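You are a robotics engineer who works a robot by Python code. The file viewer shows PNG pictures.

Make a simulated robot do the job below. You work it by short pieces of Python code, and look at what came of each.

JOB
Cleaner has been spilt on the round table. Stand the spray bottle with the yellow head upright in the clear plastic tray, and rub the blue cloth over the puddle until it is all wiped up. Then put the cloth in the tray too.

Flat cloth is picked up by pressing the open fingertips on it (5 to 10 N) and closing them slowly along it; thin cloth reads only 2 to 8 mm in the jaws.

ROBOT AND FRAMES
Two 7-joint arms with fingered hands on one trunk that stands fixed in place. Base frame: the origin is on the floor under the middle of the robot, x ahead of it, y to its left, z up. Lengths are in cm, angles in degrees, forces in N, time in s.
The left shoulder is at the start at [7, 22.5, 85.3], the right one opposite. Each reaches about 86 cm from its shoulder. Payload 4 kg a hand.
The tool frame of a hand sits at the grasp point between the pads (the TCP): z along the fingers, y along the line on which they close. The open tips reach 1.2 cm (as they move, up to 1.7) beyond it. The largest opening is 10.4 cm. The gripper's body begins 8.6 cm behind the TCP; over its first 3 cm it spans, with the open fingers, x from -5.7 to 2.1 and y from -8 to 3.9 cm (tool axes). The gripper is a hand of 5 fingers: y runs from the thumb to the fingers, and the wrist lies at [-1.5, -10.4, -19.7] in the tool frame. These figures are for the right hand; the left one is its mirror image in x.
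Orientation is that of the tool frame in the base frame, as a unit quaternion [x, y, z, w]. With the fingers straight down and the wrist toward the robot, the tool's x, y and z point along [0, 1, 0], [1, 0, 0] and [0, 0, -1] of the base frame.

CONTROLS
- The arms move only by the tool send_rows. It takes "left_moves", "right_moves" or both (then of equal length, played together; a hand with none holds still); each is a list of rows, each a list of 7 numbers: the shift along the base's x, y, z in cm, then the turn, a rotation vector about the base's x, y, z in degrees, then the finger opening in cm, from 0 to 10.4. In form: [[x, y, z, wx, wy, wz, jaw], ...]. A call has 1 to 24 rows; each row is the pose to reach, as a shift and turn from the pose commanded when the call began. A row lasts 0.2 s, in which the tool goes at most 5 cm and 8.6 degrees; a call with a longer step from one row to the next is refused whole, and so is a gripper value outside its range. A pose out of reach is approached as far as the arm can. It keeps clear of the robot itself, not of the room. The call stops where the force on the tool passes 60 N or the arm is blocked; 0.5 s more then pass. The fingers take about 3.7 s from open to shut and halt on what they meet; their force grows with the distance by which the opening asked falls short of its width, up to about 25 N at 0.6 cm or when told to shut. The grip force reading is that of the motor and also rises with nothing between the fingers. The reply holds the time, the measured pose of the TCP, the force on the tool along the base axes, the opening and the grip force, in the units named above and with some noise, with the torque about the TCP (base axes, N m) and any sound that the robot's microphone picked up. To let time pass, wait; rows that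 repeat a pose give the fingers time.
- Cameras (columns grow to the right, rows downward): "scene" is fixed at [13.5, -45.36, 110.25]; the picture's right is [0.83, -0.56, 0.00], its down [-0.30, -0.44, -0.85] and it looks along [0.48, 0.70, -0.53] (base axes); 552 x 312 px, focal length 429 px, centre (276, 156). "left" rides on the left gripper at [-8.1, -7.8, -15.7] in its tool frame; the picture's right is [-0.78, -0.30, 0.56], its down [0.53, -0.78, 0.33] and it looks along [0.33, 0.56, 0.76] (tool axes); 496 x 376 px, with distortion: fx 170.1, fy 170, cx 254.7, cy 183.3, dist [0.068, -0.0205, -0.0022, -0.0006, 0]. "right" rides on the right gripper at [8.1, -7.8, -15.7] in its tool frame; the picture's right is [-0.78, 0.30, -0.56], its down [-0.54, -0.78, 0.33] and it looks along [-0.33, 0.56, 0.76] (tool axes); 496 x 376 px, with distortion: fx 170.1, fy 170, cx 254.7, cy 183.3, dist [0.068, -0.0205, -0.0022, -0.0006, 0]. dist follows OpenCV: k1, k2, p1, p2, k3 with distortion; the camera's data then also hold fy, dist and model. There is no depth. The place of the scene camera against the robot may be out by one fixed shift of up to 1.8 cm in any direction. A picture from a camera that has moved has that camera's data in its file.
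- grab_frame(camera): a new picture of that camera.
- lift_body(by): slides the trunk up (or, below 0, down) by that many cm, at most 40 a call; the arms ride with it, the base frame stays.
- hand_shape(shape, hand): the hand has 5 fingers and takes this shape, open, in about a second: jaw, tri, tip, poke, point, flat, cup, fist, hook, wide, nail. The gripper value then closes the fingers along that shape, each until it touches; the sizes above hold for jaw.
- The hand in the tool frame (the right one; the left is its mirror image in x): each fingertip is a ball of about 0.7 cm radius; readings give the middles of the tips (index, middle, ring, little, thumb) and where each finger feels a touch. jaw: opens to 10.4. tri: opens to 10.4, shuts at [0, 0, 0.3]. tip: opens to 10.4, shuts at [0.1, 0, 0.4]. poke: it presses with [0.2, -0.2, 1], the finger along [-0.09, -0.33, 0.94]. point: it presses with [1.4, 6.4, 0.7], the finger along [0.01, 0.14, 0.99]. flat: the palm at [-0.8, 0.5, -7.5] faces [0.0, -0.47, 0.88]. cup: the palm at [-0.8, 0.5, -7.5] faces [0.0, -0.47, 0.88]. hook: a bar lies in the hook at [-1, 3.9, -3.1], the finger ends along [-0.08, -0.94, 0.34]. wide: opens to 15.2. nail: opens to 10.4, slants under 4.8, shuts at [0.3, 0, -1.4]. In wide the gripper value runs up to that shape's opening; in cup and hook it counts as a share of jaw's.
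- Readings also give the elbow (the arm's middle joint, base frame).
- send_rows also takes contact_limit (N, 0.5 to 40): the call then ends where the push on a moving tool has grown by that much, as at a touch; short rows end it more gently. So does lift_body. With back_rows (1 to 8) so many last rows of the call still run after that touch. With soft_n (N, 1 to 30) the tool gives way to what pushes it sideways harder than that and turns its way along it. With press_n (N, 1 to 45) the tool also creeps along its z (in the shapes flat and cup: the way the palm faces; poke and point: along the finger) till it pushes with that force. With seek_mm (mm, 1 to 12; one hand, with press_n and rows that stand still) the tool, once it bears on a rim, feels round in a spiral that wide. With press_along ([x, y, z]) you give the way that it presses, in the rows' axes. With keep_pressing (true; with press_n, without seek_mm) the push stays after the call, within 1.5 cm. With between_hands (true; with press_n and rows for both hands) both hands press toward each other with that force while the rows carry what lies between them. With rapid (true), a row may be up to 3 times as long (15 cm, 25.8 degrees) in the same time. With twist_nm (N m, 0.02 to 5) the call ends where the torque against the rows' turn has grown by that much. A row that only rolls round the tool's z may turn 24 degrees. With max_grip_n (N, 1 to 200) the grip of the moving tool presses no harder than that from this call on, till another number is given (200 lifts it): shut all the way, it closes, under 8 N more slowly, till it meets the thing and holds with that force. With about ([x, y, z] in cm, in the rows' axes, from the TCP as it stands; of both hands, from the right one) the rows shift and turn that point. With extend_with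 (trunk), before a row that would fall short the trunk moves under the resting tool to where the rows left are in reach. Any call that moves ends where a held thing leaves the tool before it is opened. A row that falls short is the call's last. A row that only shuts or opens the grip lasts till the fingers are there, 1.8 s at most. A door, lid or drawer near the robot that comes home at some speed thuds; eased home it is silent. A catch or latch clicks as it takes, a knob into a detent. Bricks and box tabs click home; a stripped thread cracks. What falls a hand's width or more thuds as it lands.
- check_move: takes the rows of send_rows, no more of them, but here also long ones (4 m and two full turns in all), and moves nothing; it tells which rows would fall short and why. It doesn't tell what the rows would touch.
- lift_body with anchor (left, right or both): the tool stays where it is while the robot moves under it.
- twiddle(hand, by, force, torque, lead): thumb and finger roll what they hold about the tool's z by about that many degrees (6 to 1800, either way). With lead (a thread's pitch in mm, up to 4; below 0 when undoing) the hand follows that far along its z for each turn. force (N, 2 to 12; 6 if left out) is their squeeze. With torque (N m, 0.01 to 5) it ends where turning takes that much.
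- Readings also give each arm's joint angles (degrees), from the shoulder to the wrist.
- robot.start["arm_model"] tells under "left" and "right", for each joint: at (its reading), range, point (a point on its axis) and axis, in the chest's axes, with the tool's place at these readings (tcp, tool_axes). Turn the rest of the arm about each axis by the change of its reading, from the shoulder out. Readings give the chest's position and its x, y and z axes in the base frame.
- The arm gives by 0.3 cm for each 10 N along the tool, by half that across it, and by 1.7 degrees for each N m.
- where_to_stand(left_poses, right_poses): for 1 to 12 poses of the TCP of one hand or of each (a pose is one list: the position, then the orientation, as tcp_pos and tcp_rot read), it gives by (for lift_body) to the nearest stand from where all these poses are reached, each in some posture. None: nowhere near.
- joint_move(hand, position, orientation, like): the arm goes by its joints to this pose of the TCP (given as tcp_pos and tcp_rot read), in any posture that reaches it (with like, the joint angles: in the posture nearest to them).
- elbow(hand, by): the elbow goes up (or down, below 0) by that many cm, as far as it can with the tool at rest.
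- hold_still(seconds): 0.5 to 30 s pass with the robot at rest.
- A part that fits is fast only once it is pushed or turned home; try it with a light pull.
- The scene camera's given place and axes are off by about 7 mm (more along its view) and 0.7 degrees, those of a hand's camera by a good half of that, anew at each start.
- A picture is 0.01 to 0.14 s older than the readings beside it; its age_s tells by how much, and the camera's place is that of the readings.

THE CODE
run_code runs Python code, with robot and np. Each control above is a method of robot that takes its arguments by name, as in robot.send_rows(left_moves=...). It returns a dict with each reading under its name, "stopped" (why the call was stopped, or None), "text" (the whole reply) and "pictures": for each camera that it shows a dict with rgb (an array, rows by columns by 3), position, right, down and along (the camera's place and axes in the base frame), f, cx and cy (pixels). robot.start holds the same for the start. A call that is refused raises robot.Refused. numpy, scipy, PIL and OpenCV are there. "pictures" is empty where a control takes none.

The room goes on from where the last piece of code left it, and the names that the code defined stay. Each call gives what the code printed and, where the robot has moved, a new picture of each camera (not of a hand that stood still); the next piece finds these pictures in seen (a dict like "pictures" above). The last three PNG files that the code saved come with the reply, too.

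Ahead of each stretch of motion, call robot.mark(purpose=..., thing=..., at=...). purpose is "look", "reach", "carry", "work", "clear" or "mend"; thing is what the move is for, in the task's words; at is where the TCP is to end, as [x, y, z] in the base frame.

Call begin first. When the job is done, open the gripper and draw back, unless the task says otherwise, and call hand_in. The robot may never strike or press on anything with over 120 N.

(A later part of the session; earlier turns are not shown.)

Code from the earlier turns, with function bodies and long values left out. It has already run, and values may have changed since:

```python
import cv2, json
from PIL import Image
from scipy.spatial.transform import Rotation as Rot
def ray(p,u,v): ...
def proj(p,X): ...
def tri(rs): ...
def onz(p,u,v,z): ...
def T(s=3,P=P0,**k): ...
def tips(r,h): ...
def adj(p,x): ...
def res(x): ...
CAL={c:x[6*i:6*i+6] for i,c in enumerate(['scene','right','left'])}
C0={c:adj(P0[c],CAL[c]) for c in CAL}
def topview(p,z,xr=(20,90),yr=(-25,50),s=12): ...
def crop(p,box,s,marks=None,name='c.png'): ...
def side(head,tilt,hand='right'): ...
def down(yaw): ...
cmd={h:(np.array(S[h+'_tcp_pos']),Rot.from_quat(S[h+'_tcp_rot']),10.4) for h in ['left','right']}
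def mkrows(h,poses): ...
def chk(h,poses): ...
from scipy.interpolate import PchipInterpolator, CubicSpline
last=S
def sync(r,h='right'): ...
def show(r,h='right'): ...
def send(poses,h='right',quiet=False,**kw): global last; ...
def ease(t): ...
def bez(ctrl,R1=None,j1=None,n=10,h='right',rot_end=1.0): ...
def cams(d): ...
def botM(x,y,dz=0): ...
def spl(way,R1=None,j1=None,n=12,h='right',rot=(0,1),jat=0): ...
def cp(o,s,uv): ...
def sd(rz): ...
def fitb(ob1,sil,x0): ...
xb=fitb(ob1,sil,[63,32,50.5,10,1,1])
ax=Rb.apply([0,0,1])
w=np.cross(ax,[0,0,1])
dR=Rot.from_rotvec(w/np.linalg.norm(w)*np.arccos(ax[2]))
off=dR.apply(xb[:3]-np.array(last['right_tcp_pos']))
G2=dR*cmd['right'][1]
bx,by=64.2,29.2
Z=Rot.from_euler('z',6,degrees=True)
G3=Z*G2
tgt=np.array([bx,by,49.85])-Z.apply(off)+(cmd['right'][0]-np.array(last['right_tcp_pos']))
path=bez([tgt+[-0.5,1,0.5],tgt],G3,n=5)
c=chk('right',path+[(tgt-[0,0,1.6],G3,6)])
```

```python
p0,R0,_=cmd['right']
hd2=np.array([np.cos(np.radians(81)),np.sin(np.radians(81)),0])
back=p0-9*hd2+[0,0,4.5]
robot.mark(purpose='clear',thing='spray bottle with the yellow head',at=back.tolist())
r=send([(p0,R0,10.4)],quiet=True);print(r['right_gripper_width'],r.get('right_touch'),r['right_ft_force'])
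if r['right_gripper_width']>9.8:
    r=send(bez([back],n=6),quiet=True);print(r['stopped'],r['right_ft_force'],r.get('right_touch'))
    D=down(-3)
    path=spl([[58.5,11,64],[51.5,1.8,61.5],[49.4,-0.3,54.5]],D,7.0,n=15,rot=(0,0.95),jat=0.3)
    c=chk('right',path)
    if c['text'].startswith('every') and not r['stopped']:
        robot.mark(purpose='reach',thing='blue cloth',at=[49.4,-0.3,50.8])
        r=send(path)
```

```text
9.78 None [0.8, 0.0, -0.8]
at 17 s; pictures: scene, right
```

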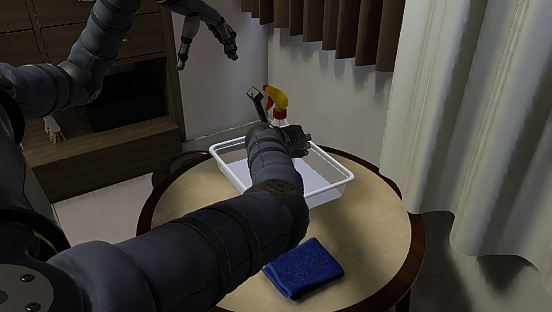

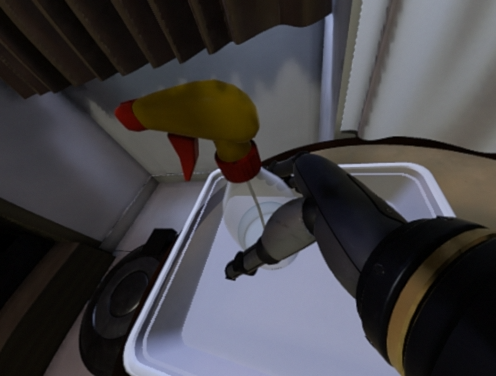

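```python
print(last['right_fingertips'])
D=down(-3)
path=spl([p0-4.5*hd2+[0,0,2.2],back,[58.5,11,64],[51.5,1.8,61.5],[49.4,-0.3,54.5]],D,7.0,n=20,rot=(0.3,1),jat=0.4)
R0=cmd['right'][1];print(max((b[1]*a_[1].inv()).magnitude() for a_,b in zip(path,path[1:]))*57.3)
c=chk('right',path)
if c['text'].startswith('every'):
    robot.mark(purpose='reach',thing='blue cloth',at=[49.4,-0.3,50.8])
    r=send(path)
    C4=cams({c:robot.grab_frame(camera=c)['pictures'][c] for c in ['scene','right','left']})
    tp=tips(last,'right');tp[:,2]=50
    crop(C4['right'],(100,80,400,376),3,tp,'c2.png');crop(C4['left'],(230,40,496,376),3,tp,'c3.png')
    Image.fromarray(topview(C4['right'],49.8,(35,65),(-15,15),25)).save('c1.png')
```

```text
[[0.66, 5.74, 0.34], [-1.0, 5.98, 0.43], [-2.8, 5.99, 0.03], [-4.31, 5.71, -1.88], [0.0, -6.05, 0.19]]
5.378373529031131
every row is in reach
right fingertips at the last pose, as now bent (base frame): [[55.1, -0.1, 54.4], [55.2, -1.8, 54.3], [55.1, -3.5, 54.7], [54.8, -5.0, 56.6], [43.4, -0.1, 54.5]]
time_s: 23.0
right_tcp_pos: [49.39, -0.38, 54.77]
right_tcp_rot: [0.727, 0.687, 0.002, -0.003]
right_ft_force: [0.1, 0.7, -0.3]
right_wrist_torque: [0.0, -0.03, 0.01]
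right_gripper_width: 7.19
right_grasp_force: 0.1
right_shape: jaw
right_fingertips: [[0.59, 4.13, 0.41], [-1.1, 4.16, 0.4], [-2.81, 4.3, -0.04], [-4.19, 4.32, -1.3], [-0.02, -4.25, 0.36]]
right_joint angles: [89.1, 18.0, -109.1, 110.5, 44.8, -79.8, 106.6]
right_elbow: [38.93, -30.83, 83.88]
right joints allow a turn about the tool's z of: [90.0, -60.0]
trunk travel left (down, up): [-34.8, 59.2]
chest position: [-0.07, -0.08, 85.27]
at 23 s; pictures: scene, right, c2.png, c3.png, c1.png
```

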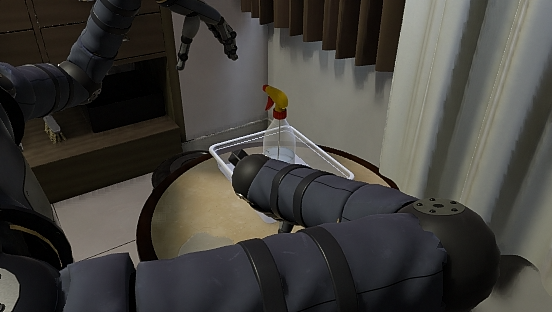

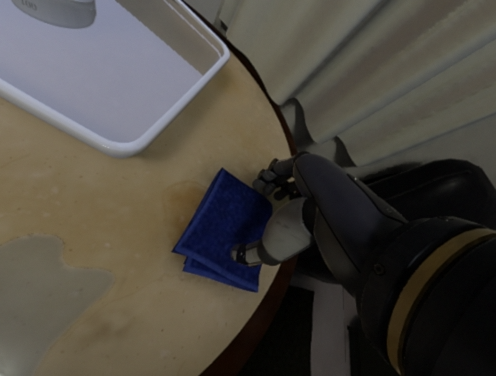

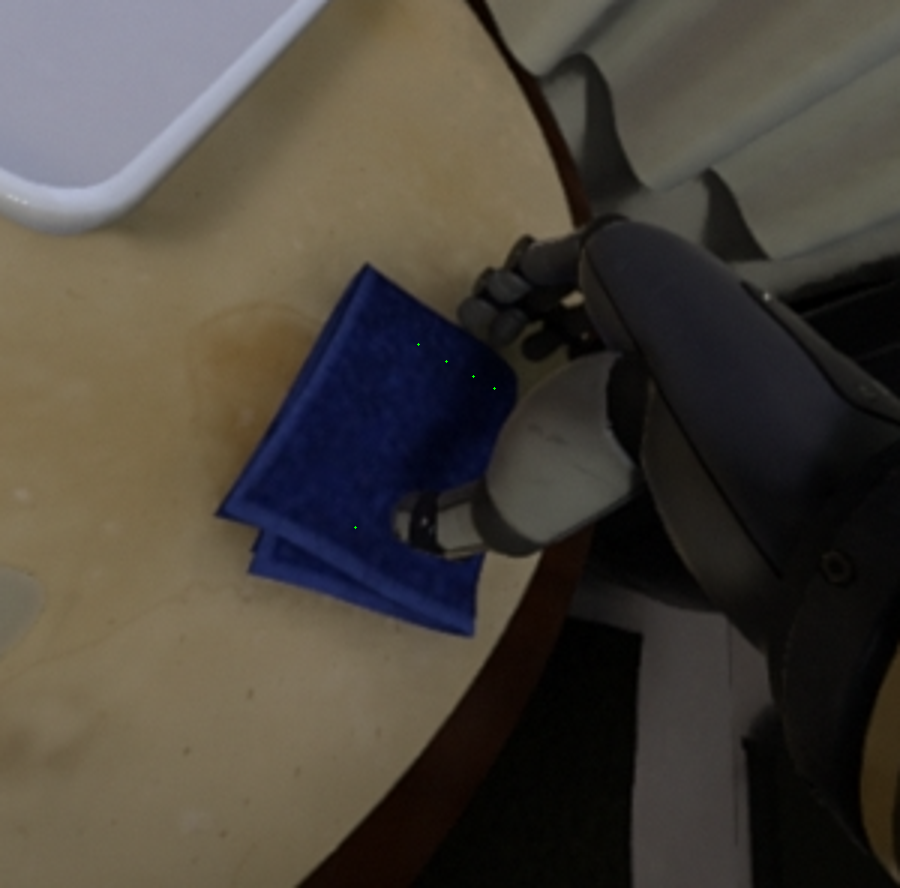

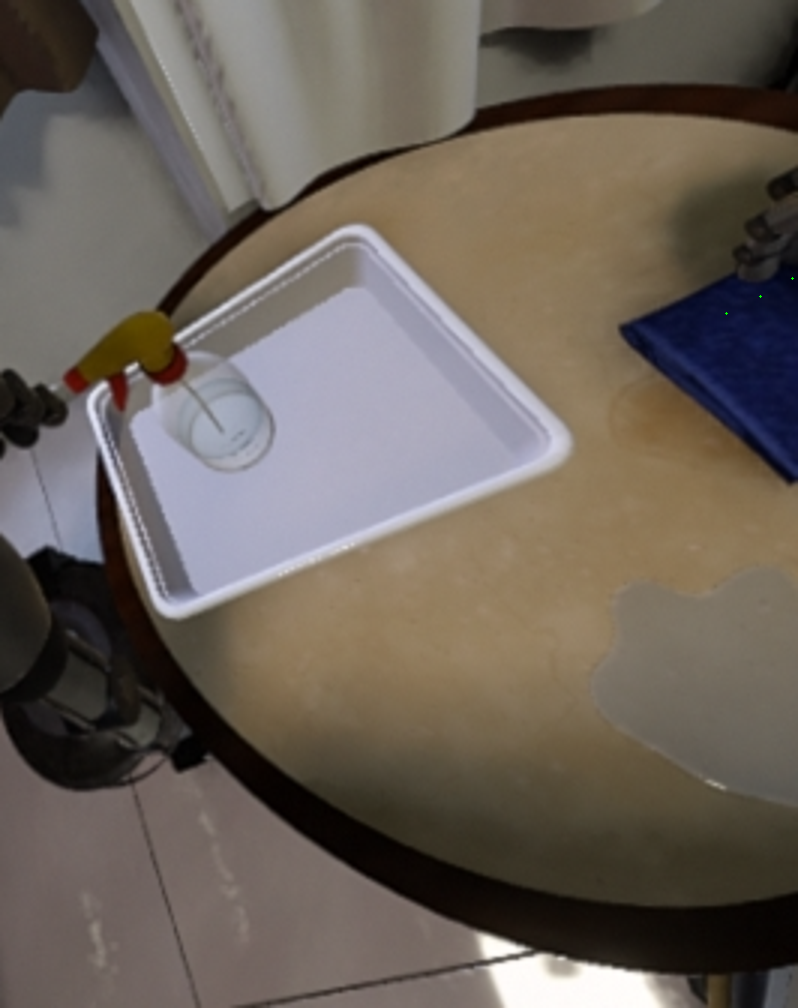

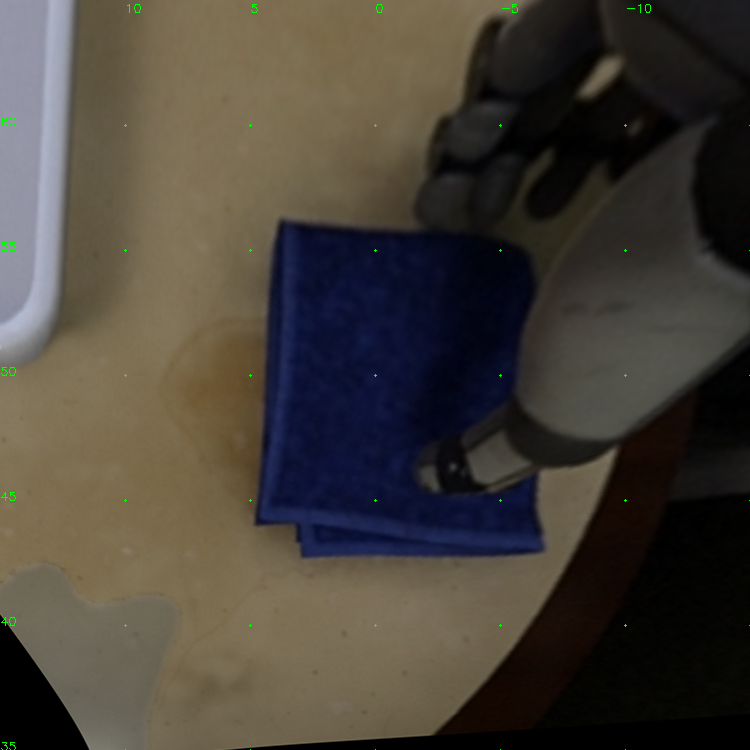

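```python
r=send([(np.array([49.5,-0.3,z]),D,7.0) for z in np.arange(54.0,49.1,-0.4)],contact_limit=5)
```

```text
time_s: 25.9
right_tcp_pos: [49.49, -0.43, 50.7]
right_tcp_rot: [0.727, 0.687, 0.003, -0.001]
right_ft_force: [0.5, -0.9, 2.9]
right_wrist_torque: [0.0, -0.04, 0.01]
right_gripper_width: 7.16
right_grasp_force: 0.0
right_shape: jaw
right_fingertips: [[0.59, 4.13, 0.41], [-1.1, 4.16, 0.4], [-2.78, 4.19, -0.01], [-4.19, 4.32, -1.3], [-0.02, -4.25, 0.36]]
right_joint angles: [85.5, 16.9, -112.1, 107.8, 40.2, -77.5, 108.6]
right_elbow: [39.13, -30.28, 81.95]
right joints allow a turn about the tool's z of: [90.0, -70.0]
trunk travel left (down, up): [-34.7, 59.3]
chest position: [0.04, 0.1, 85.17]
stopped in row 12 (right hand): the force on the tool changed by as much as was asked; the commanded pose now lies on the row's line, as far along as the tool got
at 26 s; pictures: scene, right
```

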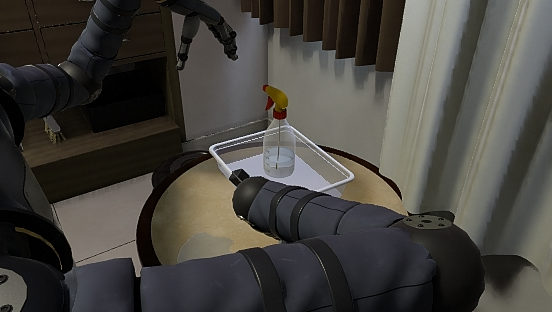

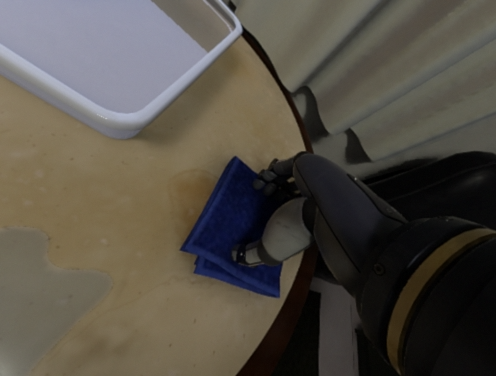

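```python
p0,R0,_=cmd['right']
r=send([(p0,R0,j) for j in [7.0]*3+list(np.linspace(6.5,0,14))+[0,0]],press_n=7,max_grip_n=25)
def look3():
    return cams({c:robot.grab_frame(camera=c)['pictures'][c] for c in ['scene','right','left']})
C5=look3()
crop(C5['right'],(150,130,330,320),5,None,'c2.png');crop(C5['left'],(396,80,496,230),6,None,'c3.png')
```

```text
time_s: 32.0
right_tcp_pos: [49.49, -0.33, 50.69]
right_tcp_rot: [0.727, 0.687, 0.005, 0.0]
right_ft_force: [1.3, -1.5, 8.7]
right_mean force: [0.45, -0.01, 6.44]
right_wrist_torque: [-0.05, -0.08, 0.01]
right_gripper_width: 1.48
right_grasp_force: 25.2
right_shape: jaw
right_fingertips: [[0.6, 1.68, 0.47], [-1.08, 1.58, 0.42], [-2.84, 1.15, 0.08], [-4.37, 1.18, -1.19], [0.05, -0.98, 0.14]]
right_joint angles: [85.0, 16.8, -112.1, 107.6, 39.5, -77.6, 108.7]
right_elbow: [38.59, -30.11, 81.58]
right joints allow a turn about the tool's z of: [90.0, -70.0]
trunk travel left (down, up): [-34.7, 59.3]
chest position: [0.02, 0.1, 85.18]
at 32 s; pictures: scene, right, c2.png, c3.png
```

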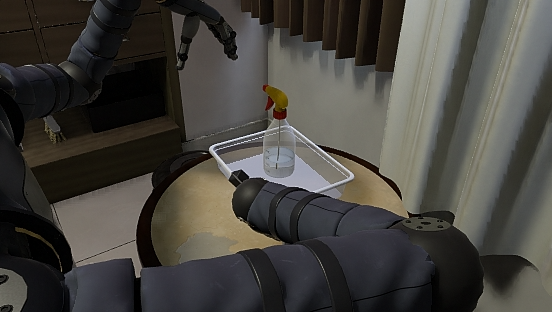

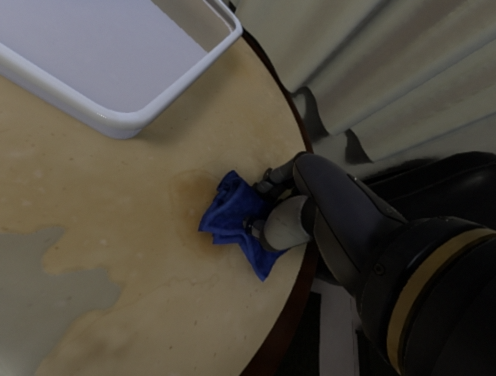

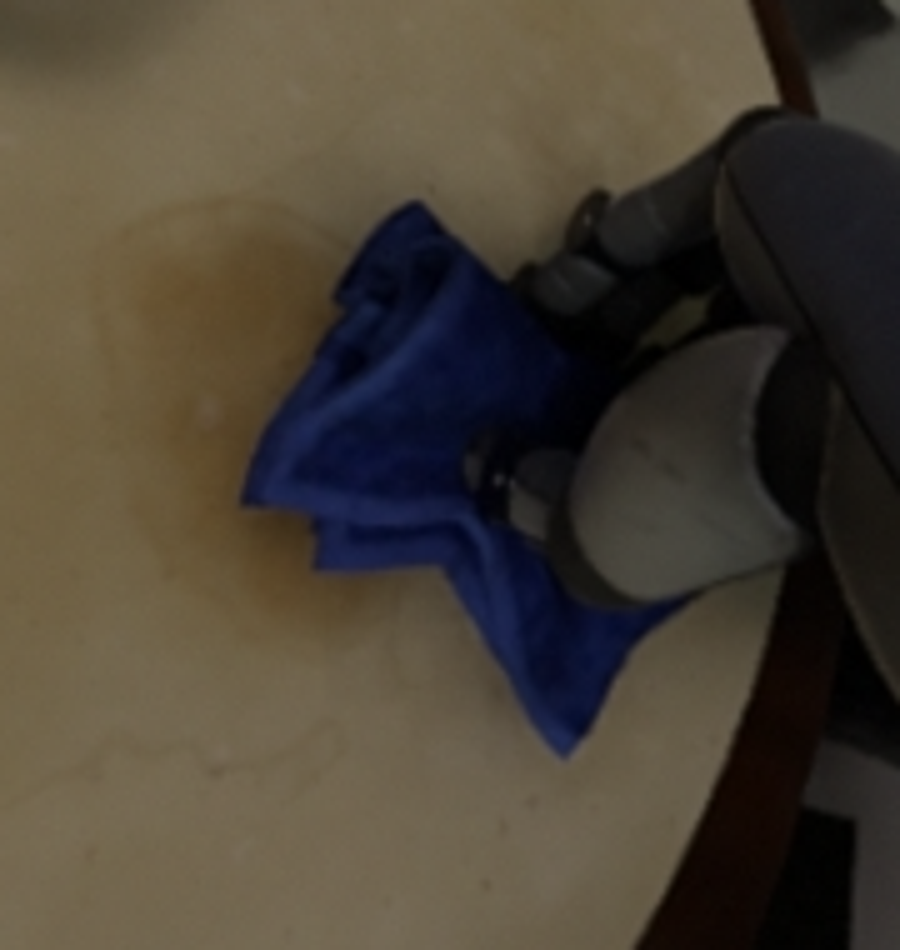

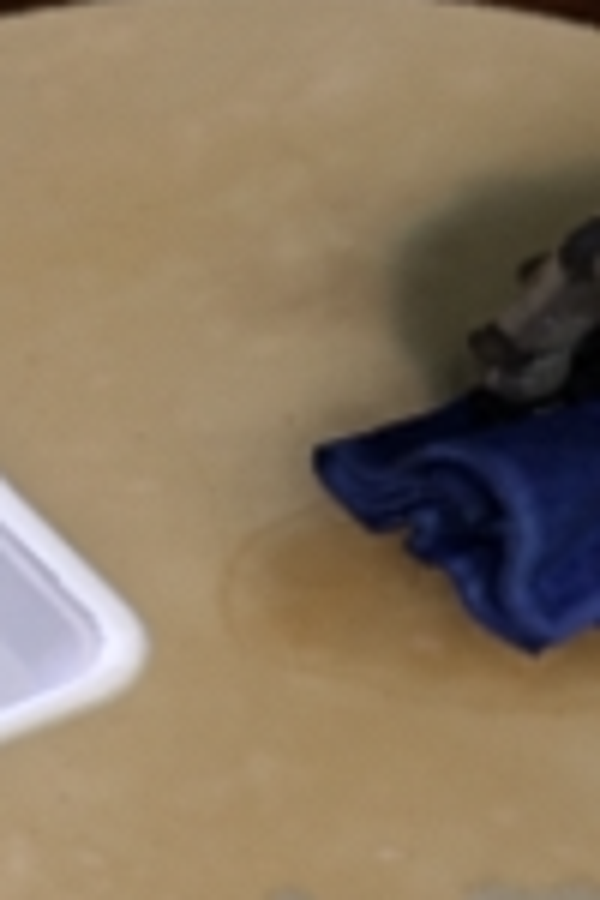

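```python
W=down(25)
path=spl([[49,0.1,53],[45,3.5,54.2],[41,6.6,53.2],[40.3,7,52]],W,0,n=9)
c=chk('right',path+[(np.array([x_,y_,50.4]),W,0) for x_,y_ in [(40.3,7),(40.3,21),(37,22),(37,6),(34,6),(34,22),(31,21),(31,5)]])
if c['text'].startswith('every'):
    robot.mark(purpose='carry',thing='blue cloth',at=[40.3,7,50.7])
    r=send(path)
    C6=look3()
    crop(C6['left'],(376,120,496,320),5,None,'c3.png')
    Image.fromarray(topview(C6['right'],48.7,(20,55),(-5,30),25)).save('c1.png')
```

```text
every row is in reach
right fingertips at the last pose, as now bent (base frame): [[32.1, 6.3, 49.5], [32.8, 4.6, 49.6], [33.2, 2.9, 49.9], [33.8, 1.6, 51.2], [29.9, 4.6, 49.9]]
time_s: 34.3
right_tcp_pos: [40.1, 6.89, 51.52]
right_tcp_rot: [0.535, 0.845, -0.004, 0.0]
right_ft_force: [0.4, -0.2, 0.9]
right_wrist_torque: [-0.02, 0.03, -0.04]
right_gripper_width: 1.05
right_grasp_force: 25.2
right_shape: jaw
right_fingertips: [[0.59, 1.69, 0.54], [-1.15, 1.3, 0.41], [-2.92, 0.86, 0.0], [-4.25, 0.9, -1.21], [0.5, -0.92, 0.23]]
right_joint angles: [86.3, 10.5, -113.5, 117.5, 36.2, -71.9, 97.9]
right_elbow: [39.75, -26.69, 81.87]
right joints allow a turn about the tool's z of: [100.0, -70.0]
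trunk travel left (down, up): [-34.7, 59.3]
chest position: [-0.02, 0.04, 85.06]
at 34 s; pictures: scene, right, c3.png, c1.png
```

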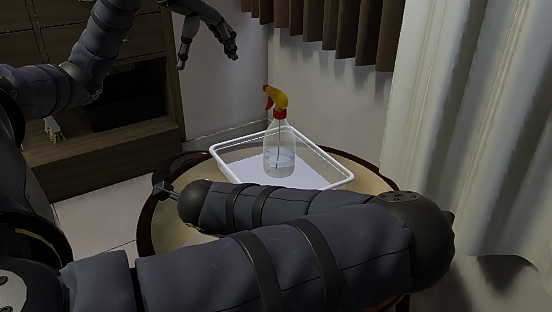

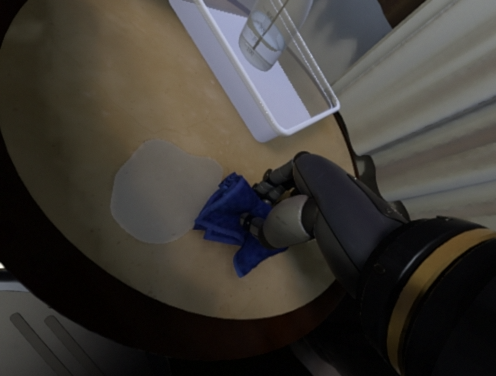

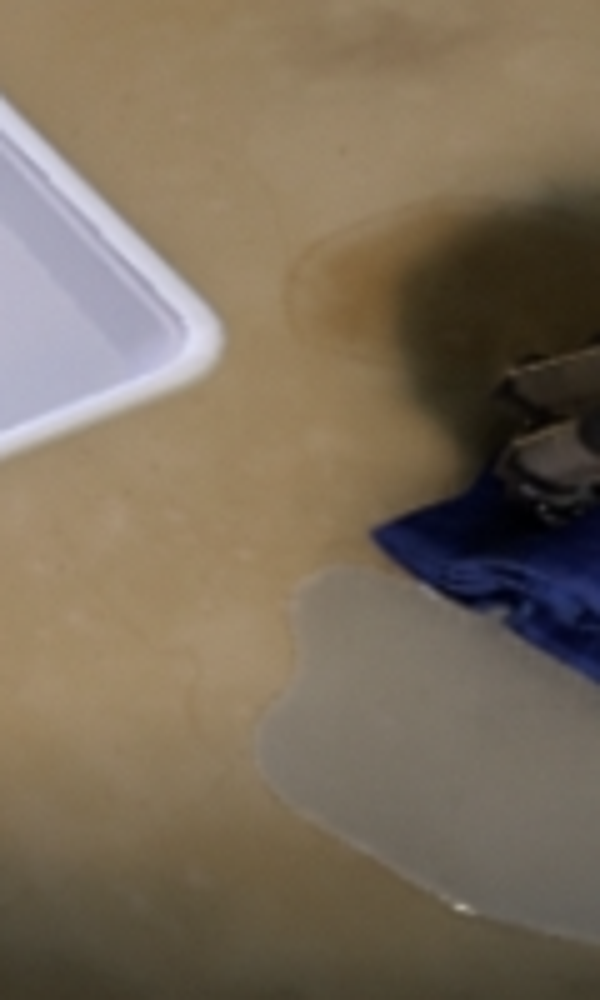

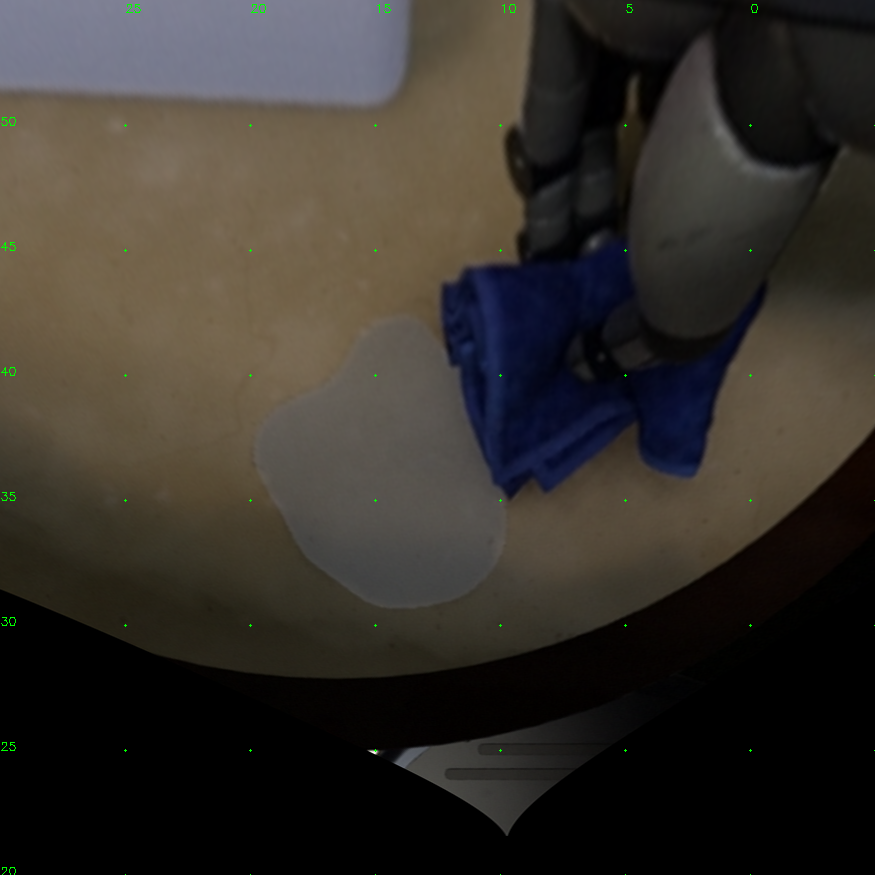

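```python
sync(last);p0,R0,_=cmd['right']
def wipe(xy,n,pre=0,f=6):
    p0,R0,_=cmd['right']
    C=np.array([p0[:2]]+list(xy),float);d=np.r_[0,np.cumsum(np.linalg.norm(np.diff(C,axis=0),axis=1))];g=PchipInterpolator(d/d[-1],C)
    v=np.minimum(1,np.minimum(np.arange(1,n+1),np.arange(n,0,-1))/2.5);s=np.cumsum(v)/v.sum()
    return send([(p0,R0,0)]*pre+[(np.r_[g(t),p0[2]],R0,0) for t in s],press_n=f)
robot.mark(purpose='work',thing='puddle of cleaner',at=[37.5,7,50.6])
r=wipe([(40.8,13),(40.3,19),(38.8,21),(37.3,19),(37.3,7)],21,3)
C7=look3()
crop(C7['left'],(376,120,496,320),5,None,'c3.png')
Image.fromarray(topview(C7['right'],48.7,(20,55),(-5,30),25)).save('c1.png')
```

```text
time_s: 39.6
right_tcp_pos: [37.18, 7.22, 50.91]
right_tcp_rot: [0.535, 0.845, -0.001, -0.001]
right_ft_force: [0.1, 2.1, 7.0]
right_wrist_torque: [0.05, -0.02, -0.02]
right_gripper_width: 0.79
right_grasp_force: 24.8
right_shape: jaw
right_fingertips: [[0.75, 1.59, 0.55], [-1.03, 1.22, 0.47], [-2.84, 0.66, 0.14], [-4.19, 0.75, -1.23], [0.51, -1.06, 0.2]]
right_joint angles: [80.3, 10.3, -111.1, 120.5, 31.9, -78.2, 98.0]
right_elbow: [39.24, -26.59, 78.82]
right joints allow a turn about the tool's z of: [90.0, -70.0]
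trunk travel left (down, up): [-34.7, 59.3]
chest position: [-0.07, 0.04, 85.07]
at 40 s; pictures: scene, right, c3.png, c1.png
```

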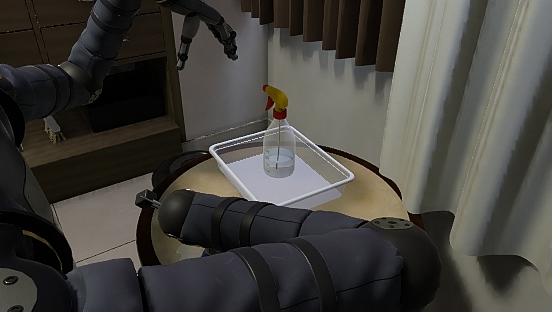

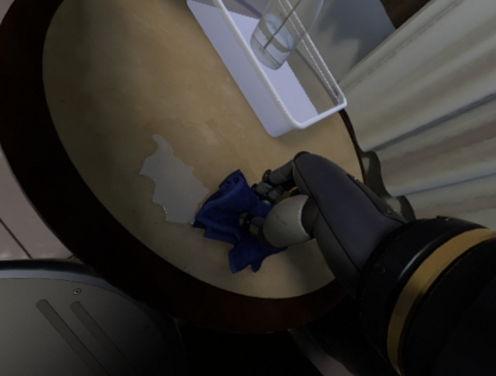

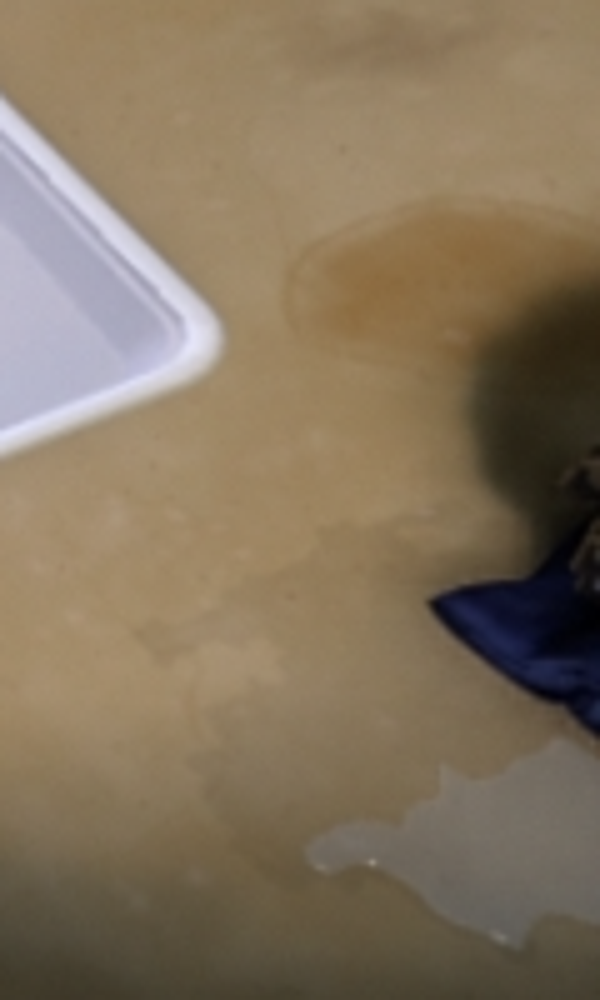

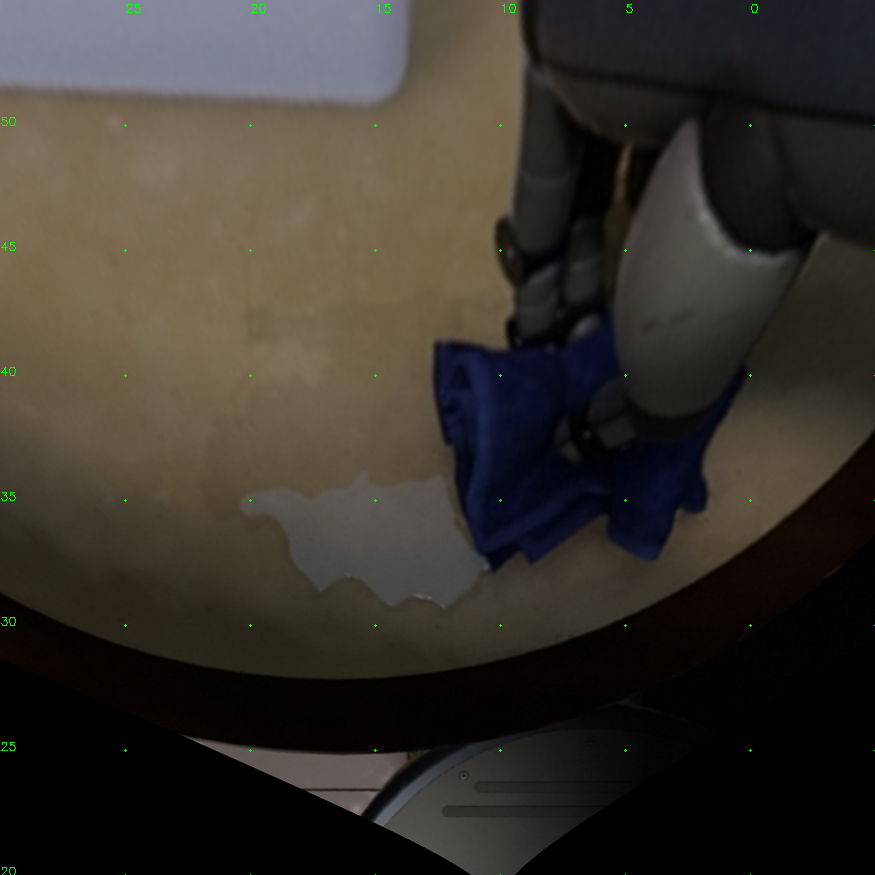

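```python
robot.mark(purpose='work',thing='puddle of cleaner',at=[34.5,6.5,50.7])
r=wipe([(33.5,7.3),(31.5,10.5),(31.3,15),(31.8,20),(33.3,22),(34.6,20),(34.3,14),(34.5,6.5)],24)
C8=look3()
crop(C8['left'],(376,120,496,320),5,None,'c3.png')
Image.fromarray(topview(C8['right'],48.7,(20,55),(-5,30),25)).save('c1.png')
```

```text
time_s: 44.8
right_tcp_pos: [34.51, 6.52, 50.86]
right_tcp_rot: [0.535, 0.845, -0.002, -0.001]
right_ft_force: [0.0, 3.3, 6.6]
right_wrist_torque: [0.05, -0.07, 0.02]
right_gripper_width: 0.73
right_grasp_force: 24.7
right_shape: jaw
right_fingertips: [[0.68, 1.47, 0.48], [-1.03, 1.22, 0.47], [-2.84, 0.66, 0.14], [-4.19, 0.75, -1.23], [0.51, -1.06, 0.2]]
right_joint angles: [73.3, 12.0, -107.3, 124.9, 27.6, -85.5, 95.5]
right_elbow: [37.99, -27.55, 75.04]
right joints allow a turn about the tool's z of: [80.0, -80.0]
trunk travel left (down, up): [-34.7, 59.3]
chest position: [-0.06, 0.04, 85.07]
at 45 s; pictures: scene, right, c3.png, c1.png
```

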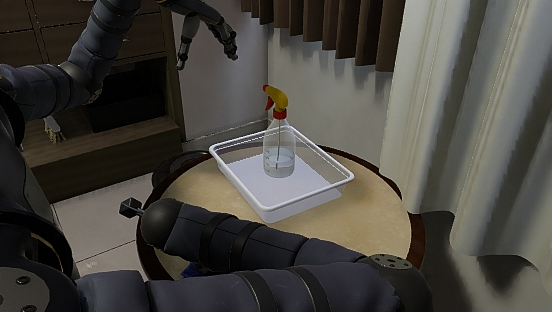

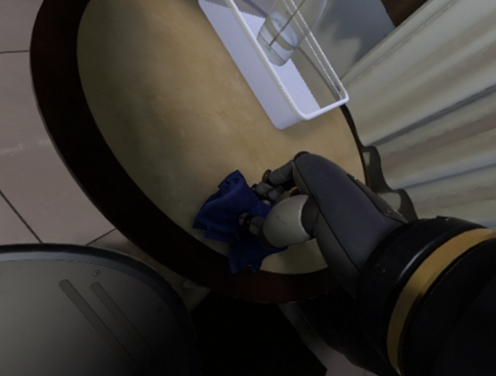

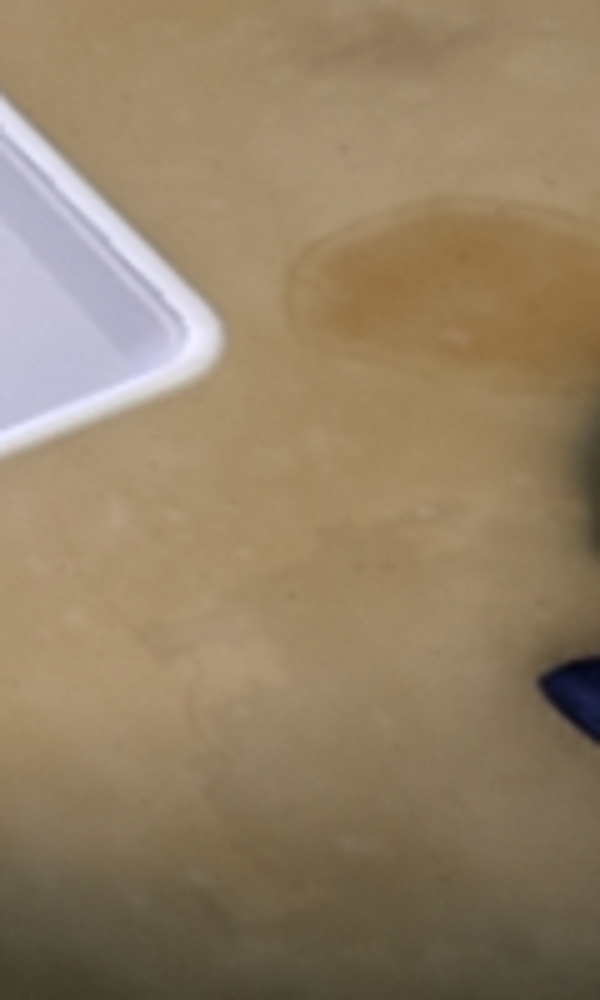

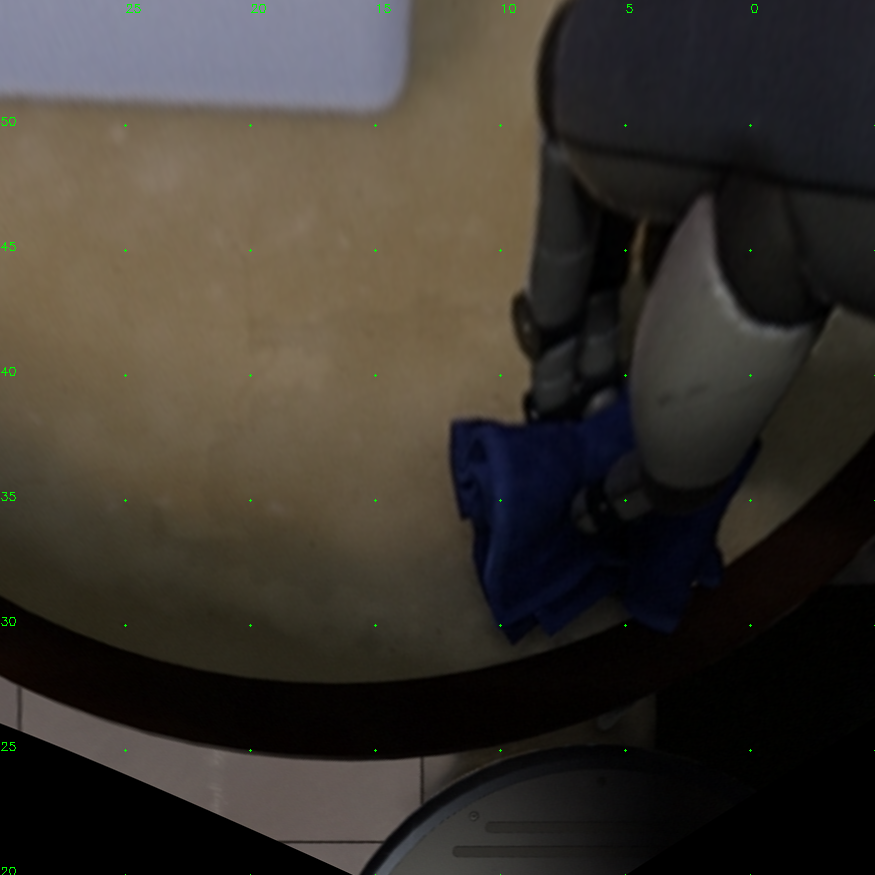

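```python
def avg(c,n=6):
    ps=[robot.grab_frame(camera=c)['pictures'][c] for _ in range(n)]
    q=adj(ps[0],CAL[c]);q['rgb']=np.mean([p['rgb'] for p in ps],0).astype(np.uint8);return q
def ratio(q,ref,box,s,name,g=5):
    A=cv2.GaussianBlur(q['rgb'].astype(np.float32),(0,0),0.8)+3;B=cv2.GaussianBlur(ref['rgb'].astype(np.float32),(0,0),0.8)+3
    R=np.log(A/B)[box[1]:box[3],box[0]:box[2]];R-=np.median(R.reshape(-1,3),0)
    Image.fromarray(np.clip(128+R*128*g,0,255).astype(np.uint8)).resize((R.shape[1]*s,R.shape[0]*s),Image.BICUBIC).save(name)
qL=avg('left',3);ratio(qL,C0['left'],(336,160,496,376),5,'c1.png')
qR=avg('right',3);t=topview(qR,48.7,(20,50),(-5,30),28).astype(float)
Image.fromarray(np.clip(255*(t/150)**0.7,0,255).astype(np.uint8)).save('c2.png')
```

```text
at 45 s; pictures: c1.png, c2.png
```

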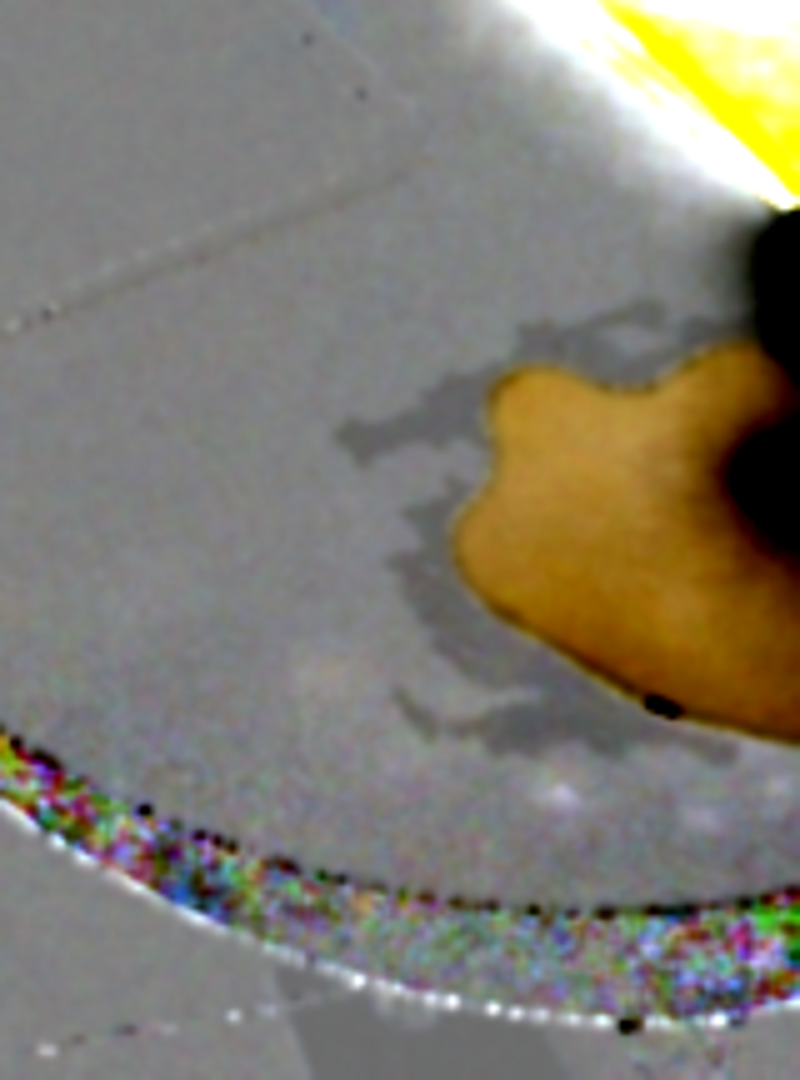

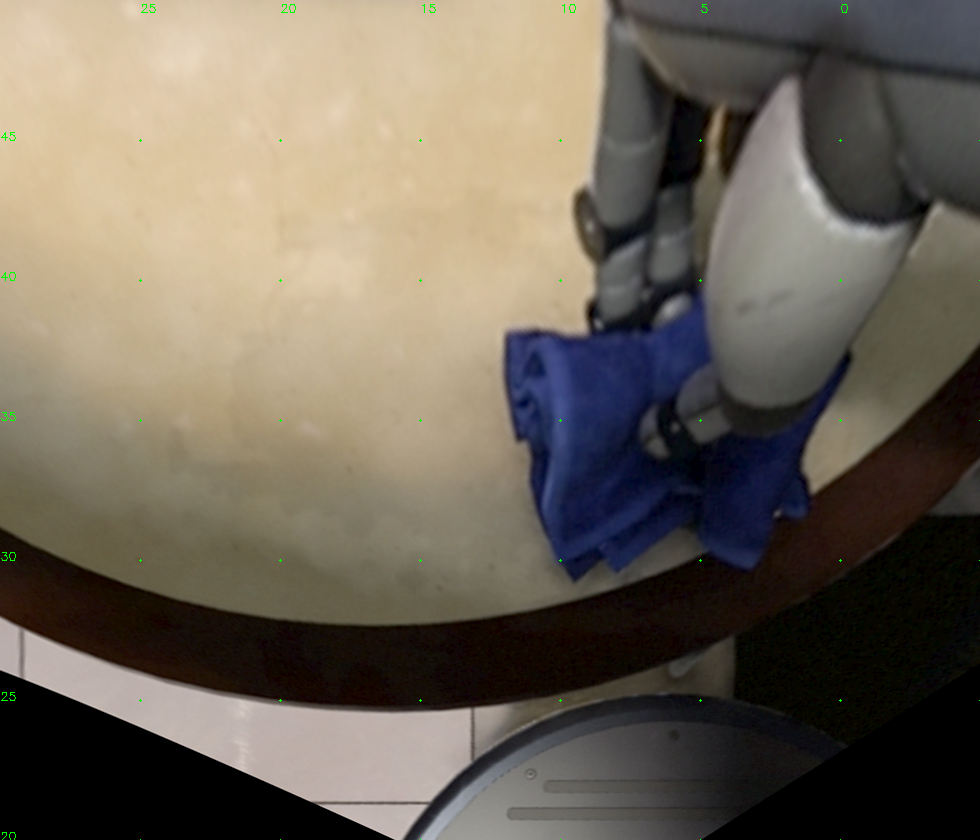

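```python
ratio(qL,C7['left'],(336,160,496,376),5,'c1.png',8)
ratio(C7['left'],C0['left'],(336,160,496,376),5,'c2.png',5)
```

```text
at 45 s; pictures: c1.png, c2.png
```

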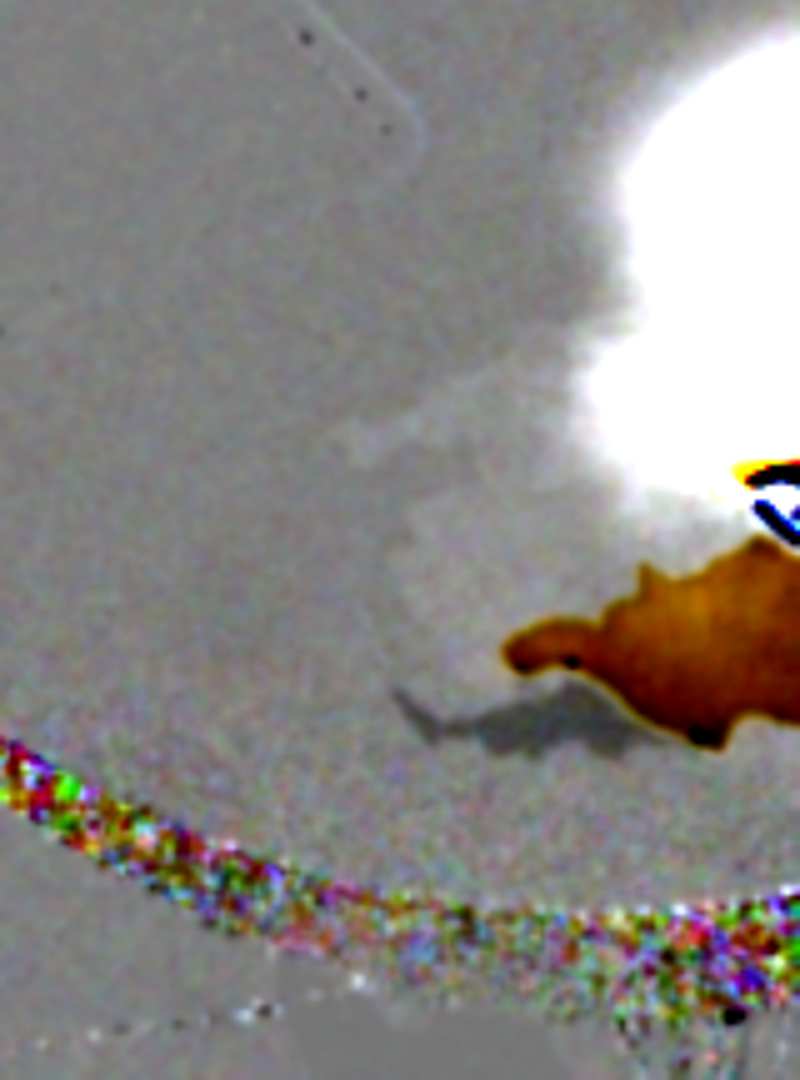

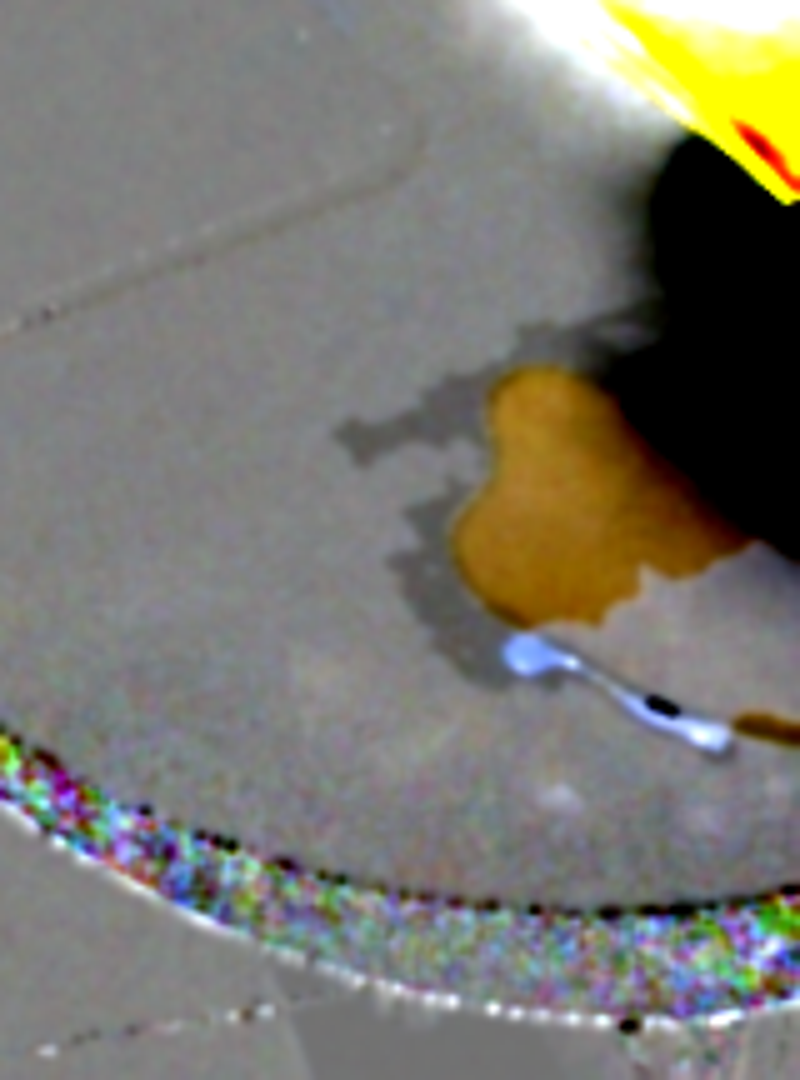

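```python
path=spl([[35.2,6.7,54],[39,7.6,58.5],[44,9.5,61]],down(15),0,n=8)
robot.mark(purpose='carry',thing='blue cloth',at=[57.5,19.7,51.5])
r=send(path);sync(r)
C9=look3()
t=topview(C9['right'],48.7,(20,50),(-10,30),26).astype(float)
Image.fromarray(np.clip(255*(t/170)**0.7,0,255).astype(np.uint8)).save('c2.png')
crop(C9['left'],(336,120,496,376),4,None,'c3.png')
crop(C9['scene'],(130,150,380,312),4,None,'c1.png')
```

```text
time_s: 47.0
right_tcp_pos: [44.13, 9.19, 60.69]
right_tcp_rot: [0.608, 0.794, -0.003, 0.0]
right_ft_force: [-0.1, -0.6, -0.4]
right_wrist_torque: [0.0, 0.0, 0.05]
right_gripper_width: 0.71
right_grasp_force: 25.3
right_shape: jaw
right_fingertips: [[0.83, 1.52, 0.5], [-1.14, 1.29, 0.37], [-2.75, 0.72, 0.0], [-4.19, 0.75, -1.23], [0.37, -1.0, 0.14]]
right_joint angles: [82.8, 8.8, -92.2, 111.8, 45.5, -88.7, 88.7]
right_elbow: [39.84, -25.85, 81.07]
right joints allow a turn about the tool's z of: [100.0, -230.0]
trunk travel left (down, up): [-34.7, 59.3]
chest position: [-0.04, -0.05, 85.1]
at 47 s; pictures: scene, right, c2.png, c3.png, c1.png
```

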